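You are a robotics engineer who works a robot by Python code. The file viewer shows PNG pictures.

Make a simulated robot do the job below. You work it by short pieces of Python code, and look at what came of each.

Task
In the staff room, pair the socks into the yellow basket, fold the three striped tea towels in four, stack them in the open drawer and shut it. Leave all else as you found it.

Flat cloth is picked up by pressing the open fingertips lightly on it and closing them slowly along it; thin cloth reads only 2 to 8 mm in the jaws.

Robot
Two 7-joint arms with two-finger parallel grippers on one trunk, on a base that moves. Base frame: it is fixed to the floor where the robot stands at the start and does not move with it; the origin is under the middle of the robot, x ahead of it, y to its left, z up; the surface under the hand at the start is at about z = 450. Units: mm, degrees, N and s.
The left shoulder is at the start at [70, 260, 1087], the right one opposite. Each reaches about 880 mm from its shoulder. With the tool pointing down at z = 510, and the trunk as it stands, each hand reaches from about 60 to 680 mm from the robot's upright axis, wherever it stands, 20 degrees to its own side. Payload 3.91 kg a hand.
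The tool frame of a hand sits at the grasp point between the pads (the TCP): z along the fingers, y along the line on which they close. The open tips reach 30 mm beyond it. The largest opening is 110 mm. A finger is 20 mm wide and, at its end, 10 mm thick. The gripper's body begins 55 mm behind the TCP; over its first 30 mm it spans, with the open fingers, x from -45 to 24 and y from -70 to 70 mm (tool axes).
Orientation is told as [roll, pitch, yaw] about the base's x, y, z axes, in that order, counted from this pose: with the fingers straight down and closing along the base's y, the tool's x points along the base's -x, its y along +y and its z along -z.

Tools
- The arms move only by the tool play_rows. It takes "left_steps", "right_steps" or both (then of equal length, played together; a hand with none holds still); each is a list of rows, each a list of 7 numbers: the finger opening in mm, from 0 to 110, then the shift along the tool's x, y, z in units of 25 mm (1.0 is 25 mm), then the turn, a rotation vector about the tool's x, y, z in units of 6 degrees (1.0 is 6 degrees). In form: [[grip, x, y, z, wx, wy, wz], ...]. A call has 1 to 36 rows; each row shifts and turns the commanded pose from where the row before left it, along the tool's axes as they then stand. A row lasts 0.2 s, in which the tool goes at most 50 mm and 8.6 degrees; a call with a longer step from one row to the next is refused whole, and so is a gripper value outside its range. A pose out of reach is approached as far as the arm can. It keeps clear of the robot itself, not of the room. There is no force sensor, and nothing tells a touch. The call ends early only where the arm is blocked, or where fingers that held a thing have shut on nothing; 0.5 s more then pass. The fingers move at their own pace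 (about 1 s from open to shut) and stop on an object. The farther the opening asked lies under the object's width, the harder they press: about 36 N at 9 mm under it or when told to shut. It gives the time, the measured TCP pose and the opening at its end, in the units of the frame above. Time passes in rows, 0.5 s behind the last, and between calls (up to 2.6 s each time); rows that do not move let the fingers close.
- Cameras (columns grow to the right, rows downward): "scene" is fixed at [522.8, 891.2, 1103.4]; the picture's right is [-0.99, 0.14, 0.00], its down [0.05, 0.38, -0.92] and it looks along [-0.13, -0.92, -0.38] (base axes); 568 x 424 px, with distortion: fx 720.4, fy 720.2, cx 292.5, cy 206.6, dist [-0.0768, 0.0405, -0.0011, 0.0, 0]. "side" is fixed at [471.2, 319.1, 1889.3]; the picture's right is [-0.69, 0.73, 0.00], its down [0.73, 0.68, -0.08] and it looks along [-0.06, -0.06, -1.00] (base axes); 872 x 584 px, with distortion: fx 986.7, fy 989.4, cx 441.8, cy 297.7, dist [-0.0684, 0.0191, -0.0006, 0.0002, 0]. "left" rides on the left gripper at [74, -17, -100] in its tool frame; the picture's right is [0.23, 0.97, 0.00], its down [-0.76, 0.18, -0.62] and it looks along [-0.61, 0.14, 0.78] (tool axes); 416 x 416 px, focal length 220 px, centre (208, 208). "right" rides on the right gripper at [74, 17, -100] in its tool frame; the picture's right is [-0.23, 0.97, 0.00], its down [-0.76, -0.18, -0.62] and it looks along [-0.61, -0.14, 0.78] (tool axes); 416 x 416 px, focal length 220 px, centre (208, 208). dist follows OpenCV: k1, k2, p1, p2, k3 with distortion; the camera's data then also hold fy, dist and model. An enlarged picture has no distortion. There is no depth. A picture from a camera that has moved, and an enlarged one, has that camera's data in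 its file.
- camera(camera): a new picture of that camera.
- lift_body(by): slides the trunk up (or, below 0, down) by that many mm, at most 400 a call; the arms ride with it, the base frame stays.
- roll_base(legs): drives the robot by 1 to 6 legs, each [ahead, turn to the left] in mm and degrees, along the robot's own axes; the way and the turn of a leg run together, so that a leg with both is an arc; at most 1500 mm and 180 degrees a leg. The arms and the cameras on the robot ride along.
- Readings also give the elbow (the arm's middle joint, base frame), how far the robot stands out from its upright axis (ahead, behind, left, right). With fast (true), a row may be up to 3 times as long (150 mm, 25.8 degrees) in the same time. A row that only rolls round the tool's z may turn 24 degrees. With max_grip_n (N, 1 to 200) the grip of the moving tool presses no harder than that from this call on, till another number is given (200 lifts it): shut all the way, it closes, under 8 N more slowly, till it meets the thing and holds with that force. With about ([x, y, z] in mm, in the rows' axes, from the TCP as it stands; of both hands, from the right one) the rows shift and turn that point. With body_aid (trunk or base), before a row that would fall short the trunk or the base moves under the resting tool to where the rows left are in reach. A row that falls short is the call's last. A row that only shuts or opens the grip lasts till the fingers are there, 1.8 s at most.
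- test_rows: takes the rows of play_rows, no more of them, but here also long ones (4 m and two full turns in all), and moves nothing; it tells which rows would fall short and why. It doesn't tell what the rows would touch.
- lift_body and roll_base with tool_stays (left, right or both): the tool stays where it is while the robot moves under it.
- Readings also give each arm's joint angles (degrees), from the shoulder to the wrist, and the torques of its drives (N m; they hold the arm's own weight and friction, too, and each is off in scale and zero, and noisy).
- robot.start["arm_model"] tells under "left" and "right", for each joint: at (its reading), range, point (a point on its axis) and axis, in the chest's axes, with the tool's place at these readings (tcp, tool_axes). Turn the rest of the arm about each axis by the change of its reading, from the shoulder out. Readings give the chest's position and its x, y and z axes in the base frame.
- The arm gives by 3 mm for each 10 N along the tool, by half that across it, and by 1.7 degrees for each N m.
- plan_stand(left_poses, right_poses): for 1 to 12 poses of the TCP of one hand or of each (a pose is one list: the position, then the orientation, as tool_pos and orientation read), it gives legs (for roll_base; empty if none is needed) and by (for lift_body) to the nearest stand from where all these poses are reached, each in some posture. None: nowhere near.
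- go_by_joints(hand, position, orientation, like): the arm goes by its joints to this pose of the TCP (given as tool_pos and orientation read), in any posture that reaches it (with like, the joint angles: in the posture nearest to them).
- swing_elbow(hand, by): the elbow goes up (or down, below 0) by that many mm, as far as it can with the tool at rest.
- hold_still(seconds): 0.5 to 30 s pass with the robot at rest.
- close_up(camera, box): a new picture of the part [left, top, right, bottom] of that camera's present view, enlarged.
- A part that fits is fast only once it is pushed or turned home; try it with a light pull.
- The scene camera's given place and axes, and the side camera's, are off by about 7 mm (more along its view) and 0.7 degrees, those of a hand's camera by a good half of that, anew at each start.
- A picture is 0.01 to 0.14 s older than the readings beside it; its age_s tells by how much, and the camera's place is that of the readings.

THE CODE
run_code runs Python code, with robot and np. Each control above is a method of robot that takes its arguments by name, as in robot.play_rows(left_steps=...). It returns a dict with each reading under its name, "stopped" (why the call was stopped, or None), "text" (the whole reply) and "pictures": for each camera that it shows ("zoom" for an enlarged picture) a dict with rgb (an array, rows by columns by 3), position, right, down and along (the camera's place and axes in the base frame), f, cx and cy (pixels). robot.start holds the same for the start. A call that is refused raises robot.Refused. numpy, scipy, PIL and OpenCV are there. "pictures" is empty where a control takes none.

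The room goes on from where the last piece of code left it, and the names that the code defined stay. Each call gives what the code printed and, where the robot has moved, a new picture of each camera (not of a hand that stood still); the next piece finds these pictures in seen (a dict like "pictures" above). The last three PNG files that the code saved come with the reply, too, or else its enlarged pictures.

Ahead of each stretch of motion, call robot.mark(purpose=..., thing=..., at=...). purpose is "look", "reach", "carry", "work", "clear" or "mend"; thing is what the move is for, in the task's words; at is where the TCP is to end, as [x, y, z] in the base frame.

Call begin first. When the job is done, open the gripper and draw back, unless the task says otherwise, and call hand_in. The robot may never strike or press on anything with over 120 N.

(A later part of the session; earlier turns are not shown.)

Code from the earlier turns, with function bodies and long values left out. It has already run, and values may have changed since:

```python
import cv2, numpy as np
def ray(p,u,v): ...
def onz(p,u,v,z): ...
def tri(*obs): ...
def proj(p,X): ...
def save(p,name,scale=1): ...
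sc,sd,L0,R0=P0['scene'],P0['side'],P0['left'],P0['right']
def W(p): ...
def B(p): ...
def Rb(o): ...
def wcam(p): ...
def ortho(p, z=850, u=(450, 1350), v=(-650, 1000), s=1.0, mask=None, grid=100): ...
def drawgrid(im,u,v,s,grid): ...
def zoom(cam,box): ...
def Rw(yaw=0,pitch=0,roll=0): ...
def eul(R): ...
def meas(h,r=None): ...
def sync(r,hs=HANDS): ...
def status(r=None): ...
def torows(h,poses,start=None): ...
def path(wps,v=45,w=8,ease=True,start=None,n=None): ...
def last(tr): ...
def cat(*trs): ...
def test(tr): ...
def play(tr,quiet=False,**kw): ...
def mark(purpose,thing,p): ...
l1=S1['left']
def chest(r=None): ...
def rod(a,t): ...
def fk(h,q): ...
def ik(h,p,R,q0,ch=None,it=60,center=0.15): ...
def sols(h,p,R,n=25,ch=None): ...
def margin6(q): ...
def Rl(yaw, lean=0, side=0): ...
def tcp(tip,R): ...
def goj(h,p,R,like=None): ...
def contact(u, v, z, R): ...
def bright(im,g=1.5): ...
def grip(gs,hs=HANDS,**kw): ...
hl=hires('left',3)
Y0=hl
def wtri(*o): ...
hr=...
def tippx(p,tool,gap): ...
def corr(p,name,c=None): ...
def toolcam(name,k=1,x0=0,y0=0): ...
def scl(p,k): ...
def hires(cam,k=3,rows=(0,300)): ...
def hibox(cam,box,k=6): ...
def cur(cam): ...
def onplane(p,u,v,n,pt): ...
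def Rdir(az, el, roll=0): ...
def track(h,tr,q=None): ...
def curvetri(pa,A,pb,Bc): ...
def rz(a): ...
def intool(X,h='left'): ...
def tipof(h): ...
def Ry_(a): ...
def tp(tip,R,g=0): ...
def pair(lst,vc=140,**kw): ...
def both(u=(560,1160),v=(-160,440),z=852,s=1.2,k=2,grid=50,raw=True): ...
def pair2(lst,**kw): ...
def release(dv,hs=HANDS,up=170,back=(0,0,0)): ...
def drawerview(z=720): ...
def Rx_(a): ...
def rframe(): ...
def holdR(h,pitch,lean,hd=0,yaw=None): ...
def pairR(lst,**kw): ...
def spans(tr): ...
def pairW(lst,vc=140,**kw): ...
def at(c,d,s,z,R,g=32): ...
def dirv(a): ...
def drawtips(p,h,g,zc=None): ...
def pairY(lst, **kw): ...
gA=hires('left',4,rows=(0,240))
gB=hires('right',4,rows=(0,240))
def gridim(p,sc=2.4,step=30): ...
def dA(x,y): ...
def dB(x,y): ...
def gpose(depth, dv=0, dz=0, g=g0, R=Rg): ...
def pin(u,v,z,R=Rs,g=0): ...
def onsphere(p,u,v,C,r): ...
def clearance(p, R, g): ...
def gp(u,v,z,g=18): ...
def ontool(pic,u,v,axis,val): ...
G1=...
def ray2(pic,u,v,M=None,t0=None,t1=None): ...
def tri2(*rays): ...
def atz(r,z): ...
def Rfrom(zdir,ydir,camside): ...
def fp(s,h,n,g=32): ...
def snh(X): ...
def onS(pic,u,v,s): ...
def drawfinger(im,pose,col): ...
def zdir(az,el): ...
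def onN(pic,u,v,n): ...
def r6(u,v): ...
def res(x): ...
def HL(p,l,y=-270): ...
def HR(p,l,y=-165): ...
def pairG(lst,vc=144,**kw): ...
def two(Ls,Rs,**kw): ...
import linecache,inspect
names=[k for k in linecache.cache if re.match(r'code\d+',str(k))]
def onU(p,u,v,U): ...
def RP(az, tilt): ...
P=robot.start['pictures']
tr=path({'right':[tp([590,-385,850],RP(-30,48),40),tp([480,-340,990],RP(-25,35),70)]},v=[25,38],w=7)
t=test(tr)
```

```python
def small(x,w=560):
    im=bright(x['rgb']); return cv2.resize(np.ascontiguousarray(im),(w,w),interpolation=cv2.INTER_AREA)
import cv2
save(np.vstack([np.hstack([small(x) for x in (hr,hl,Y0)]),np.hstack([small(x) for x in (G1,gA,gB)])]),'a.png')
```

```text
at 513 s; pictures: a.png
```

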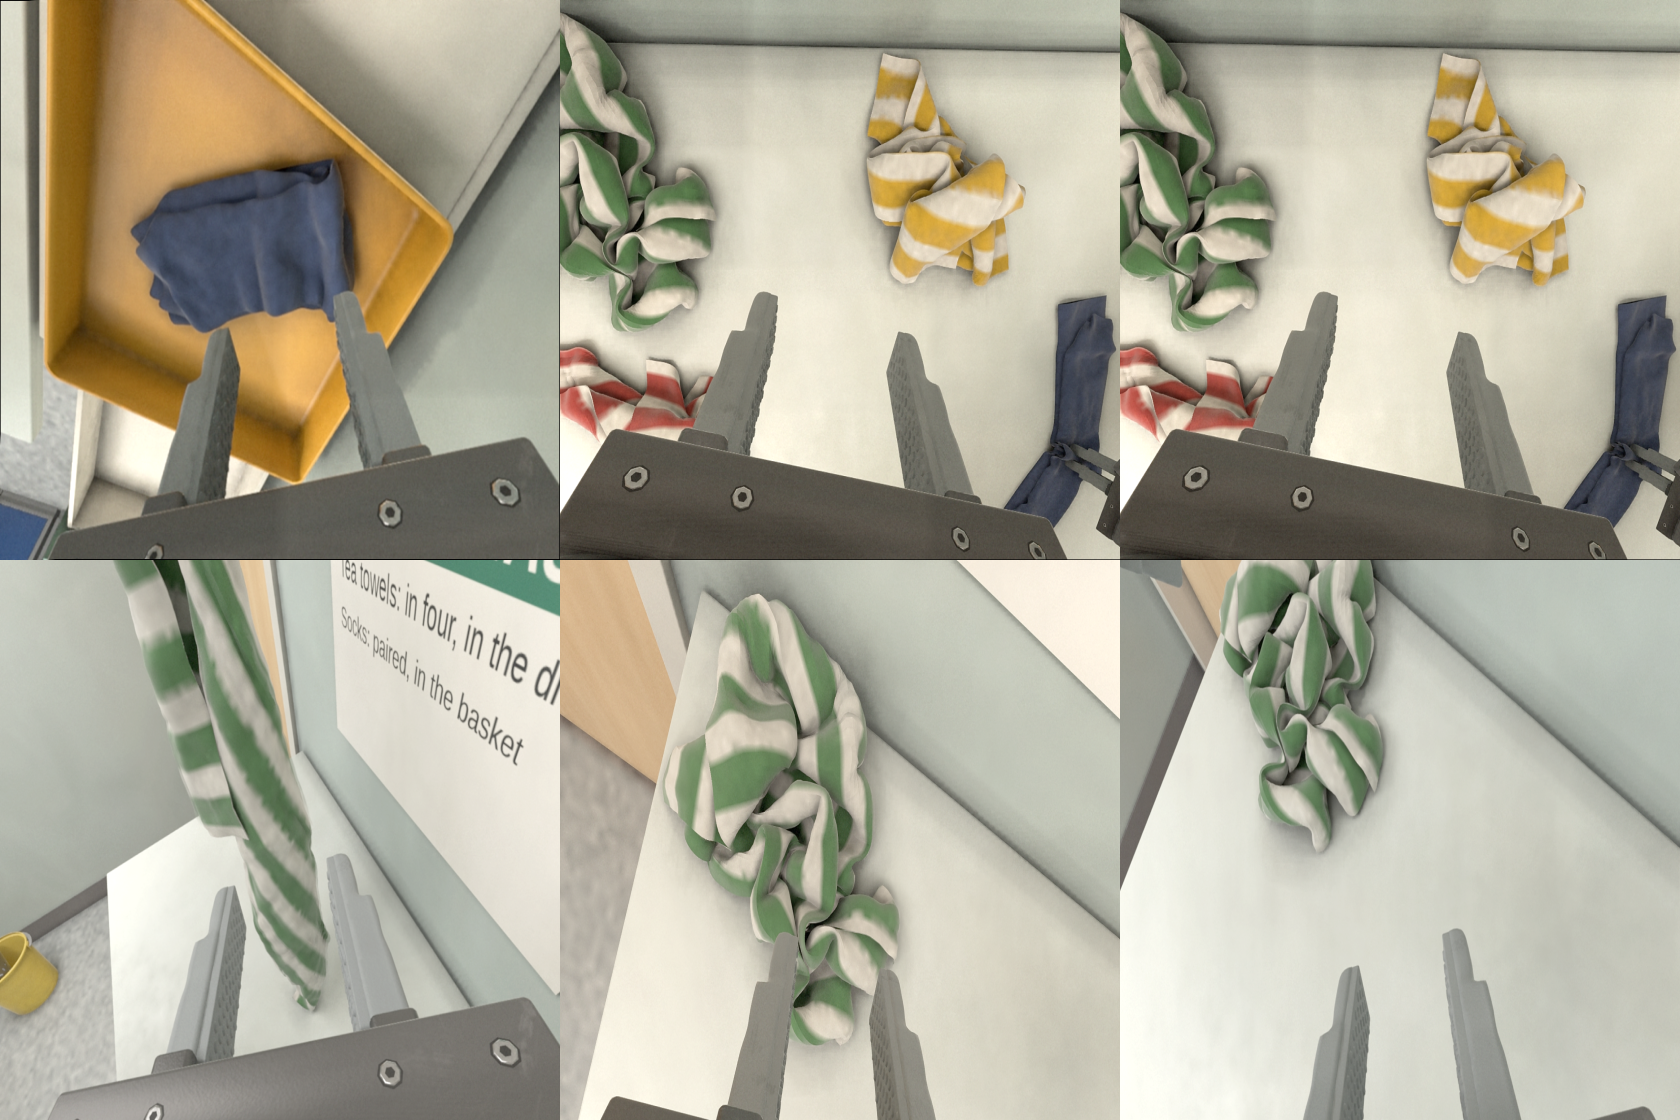

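Request:
hand_in()

```text
Handed in.
```

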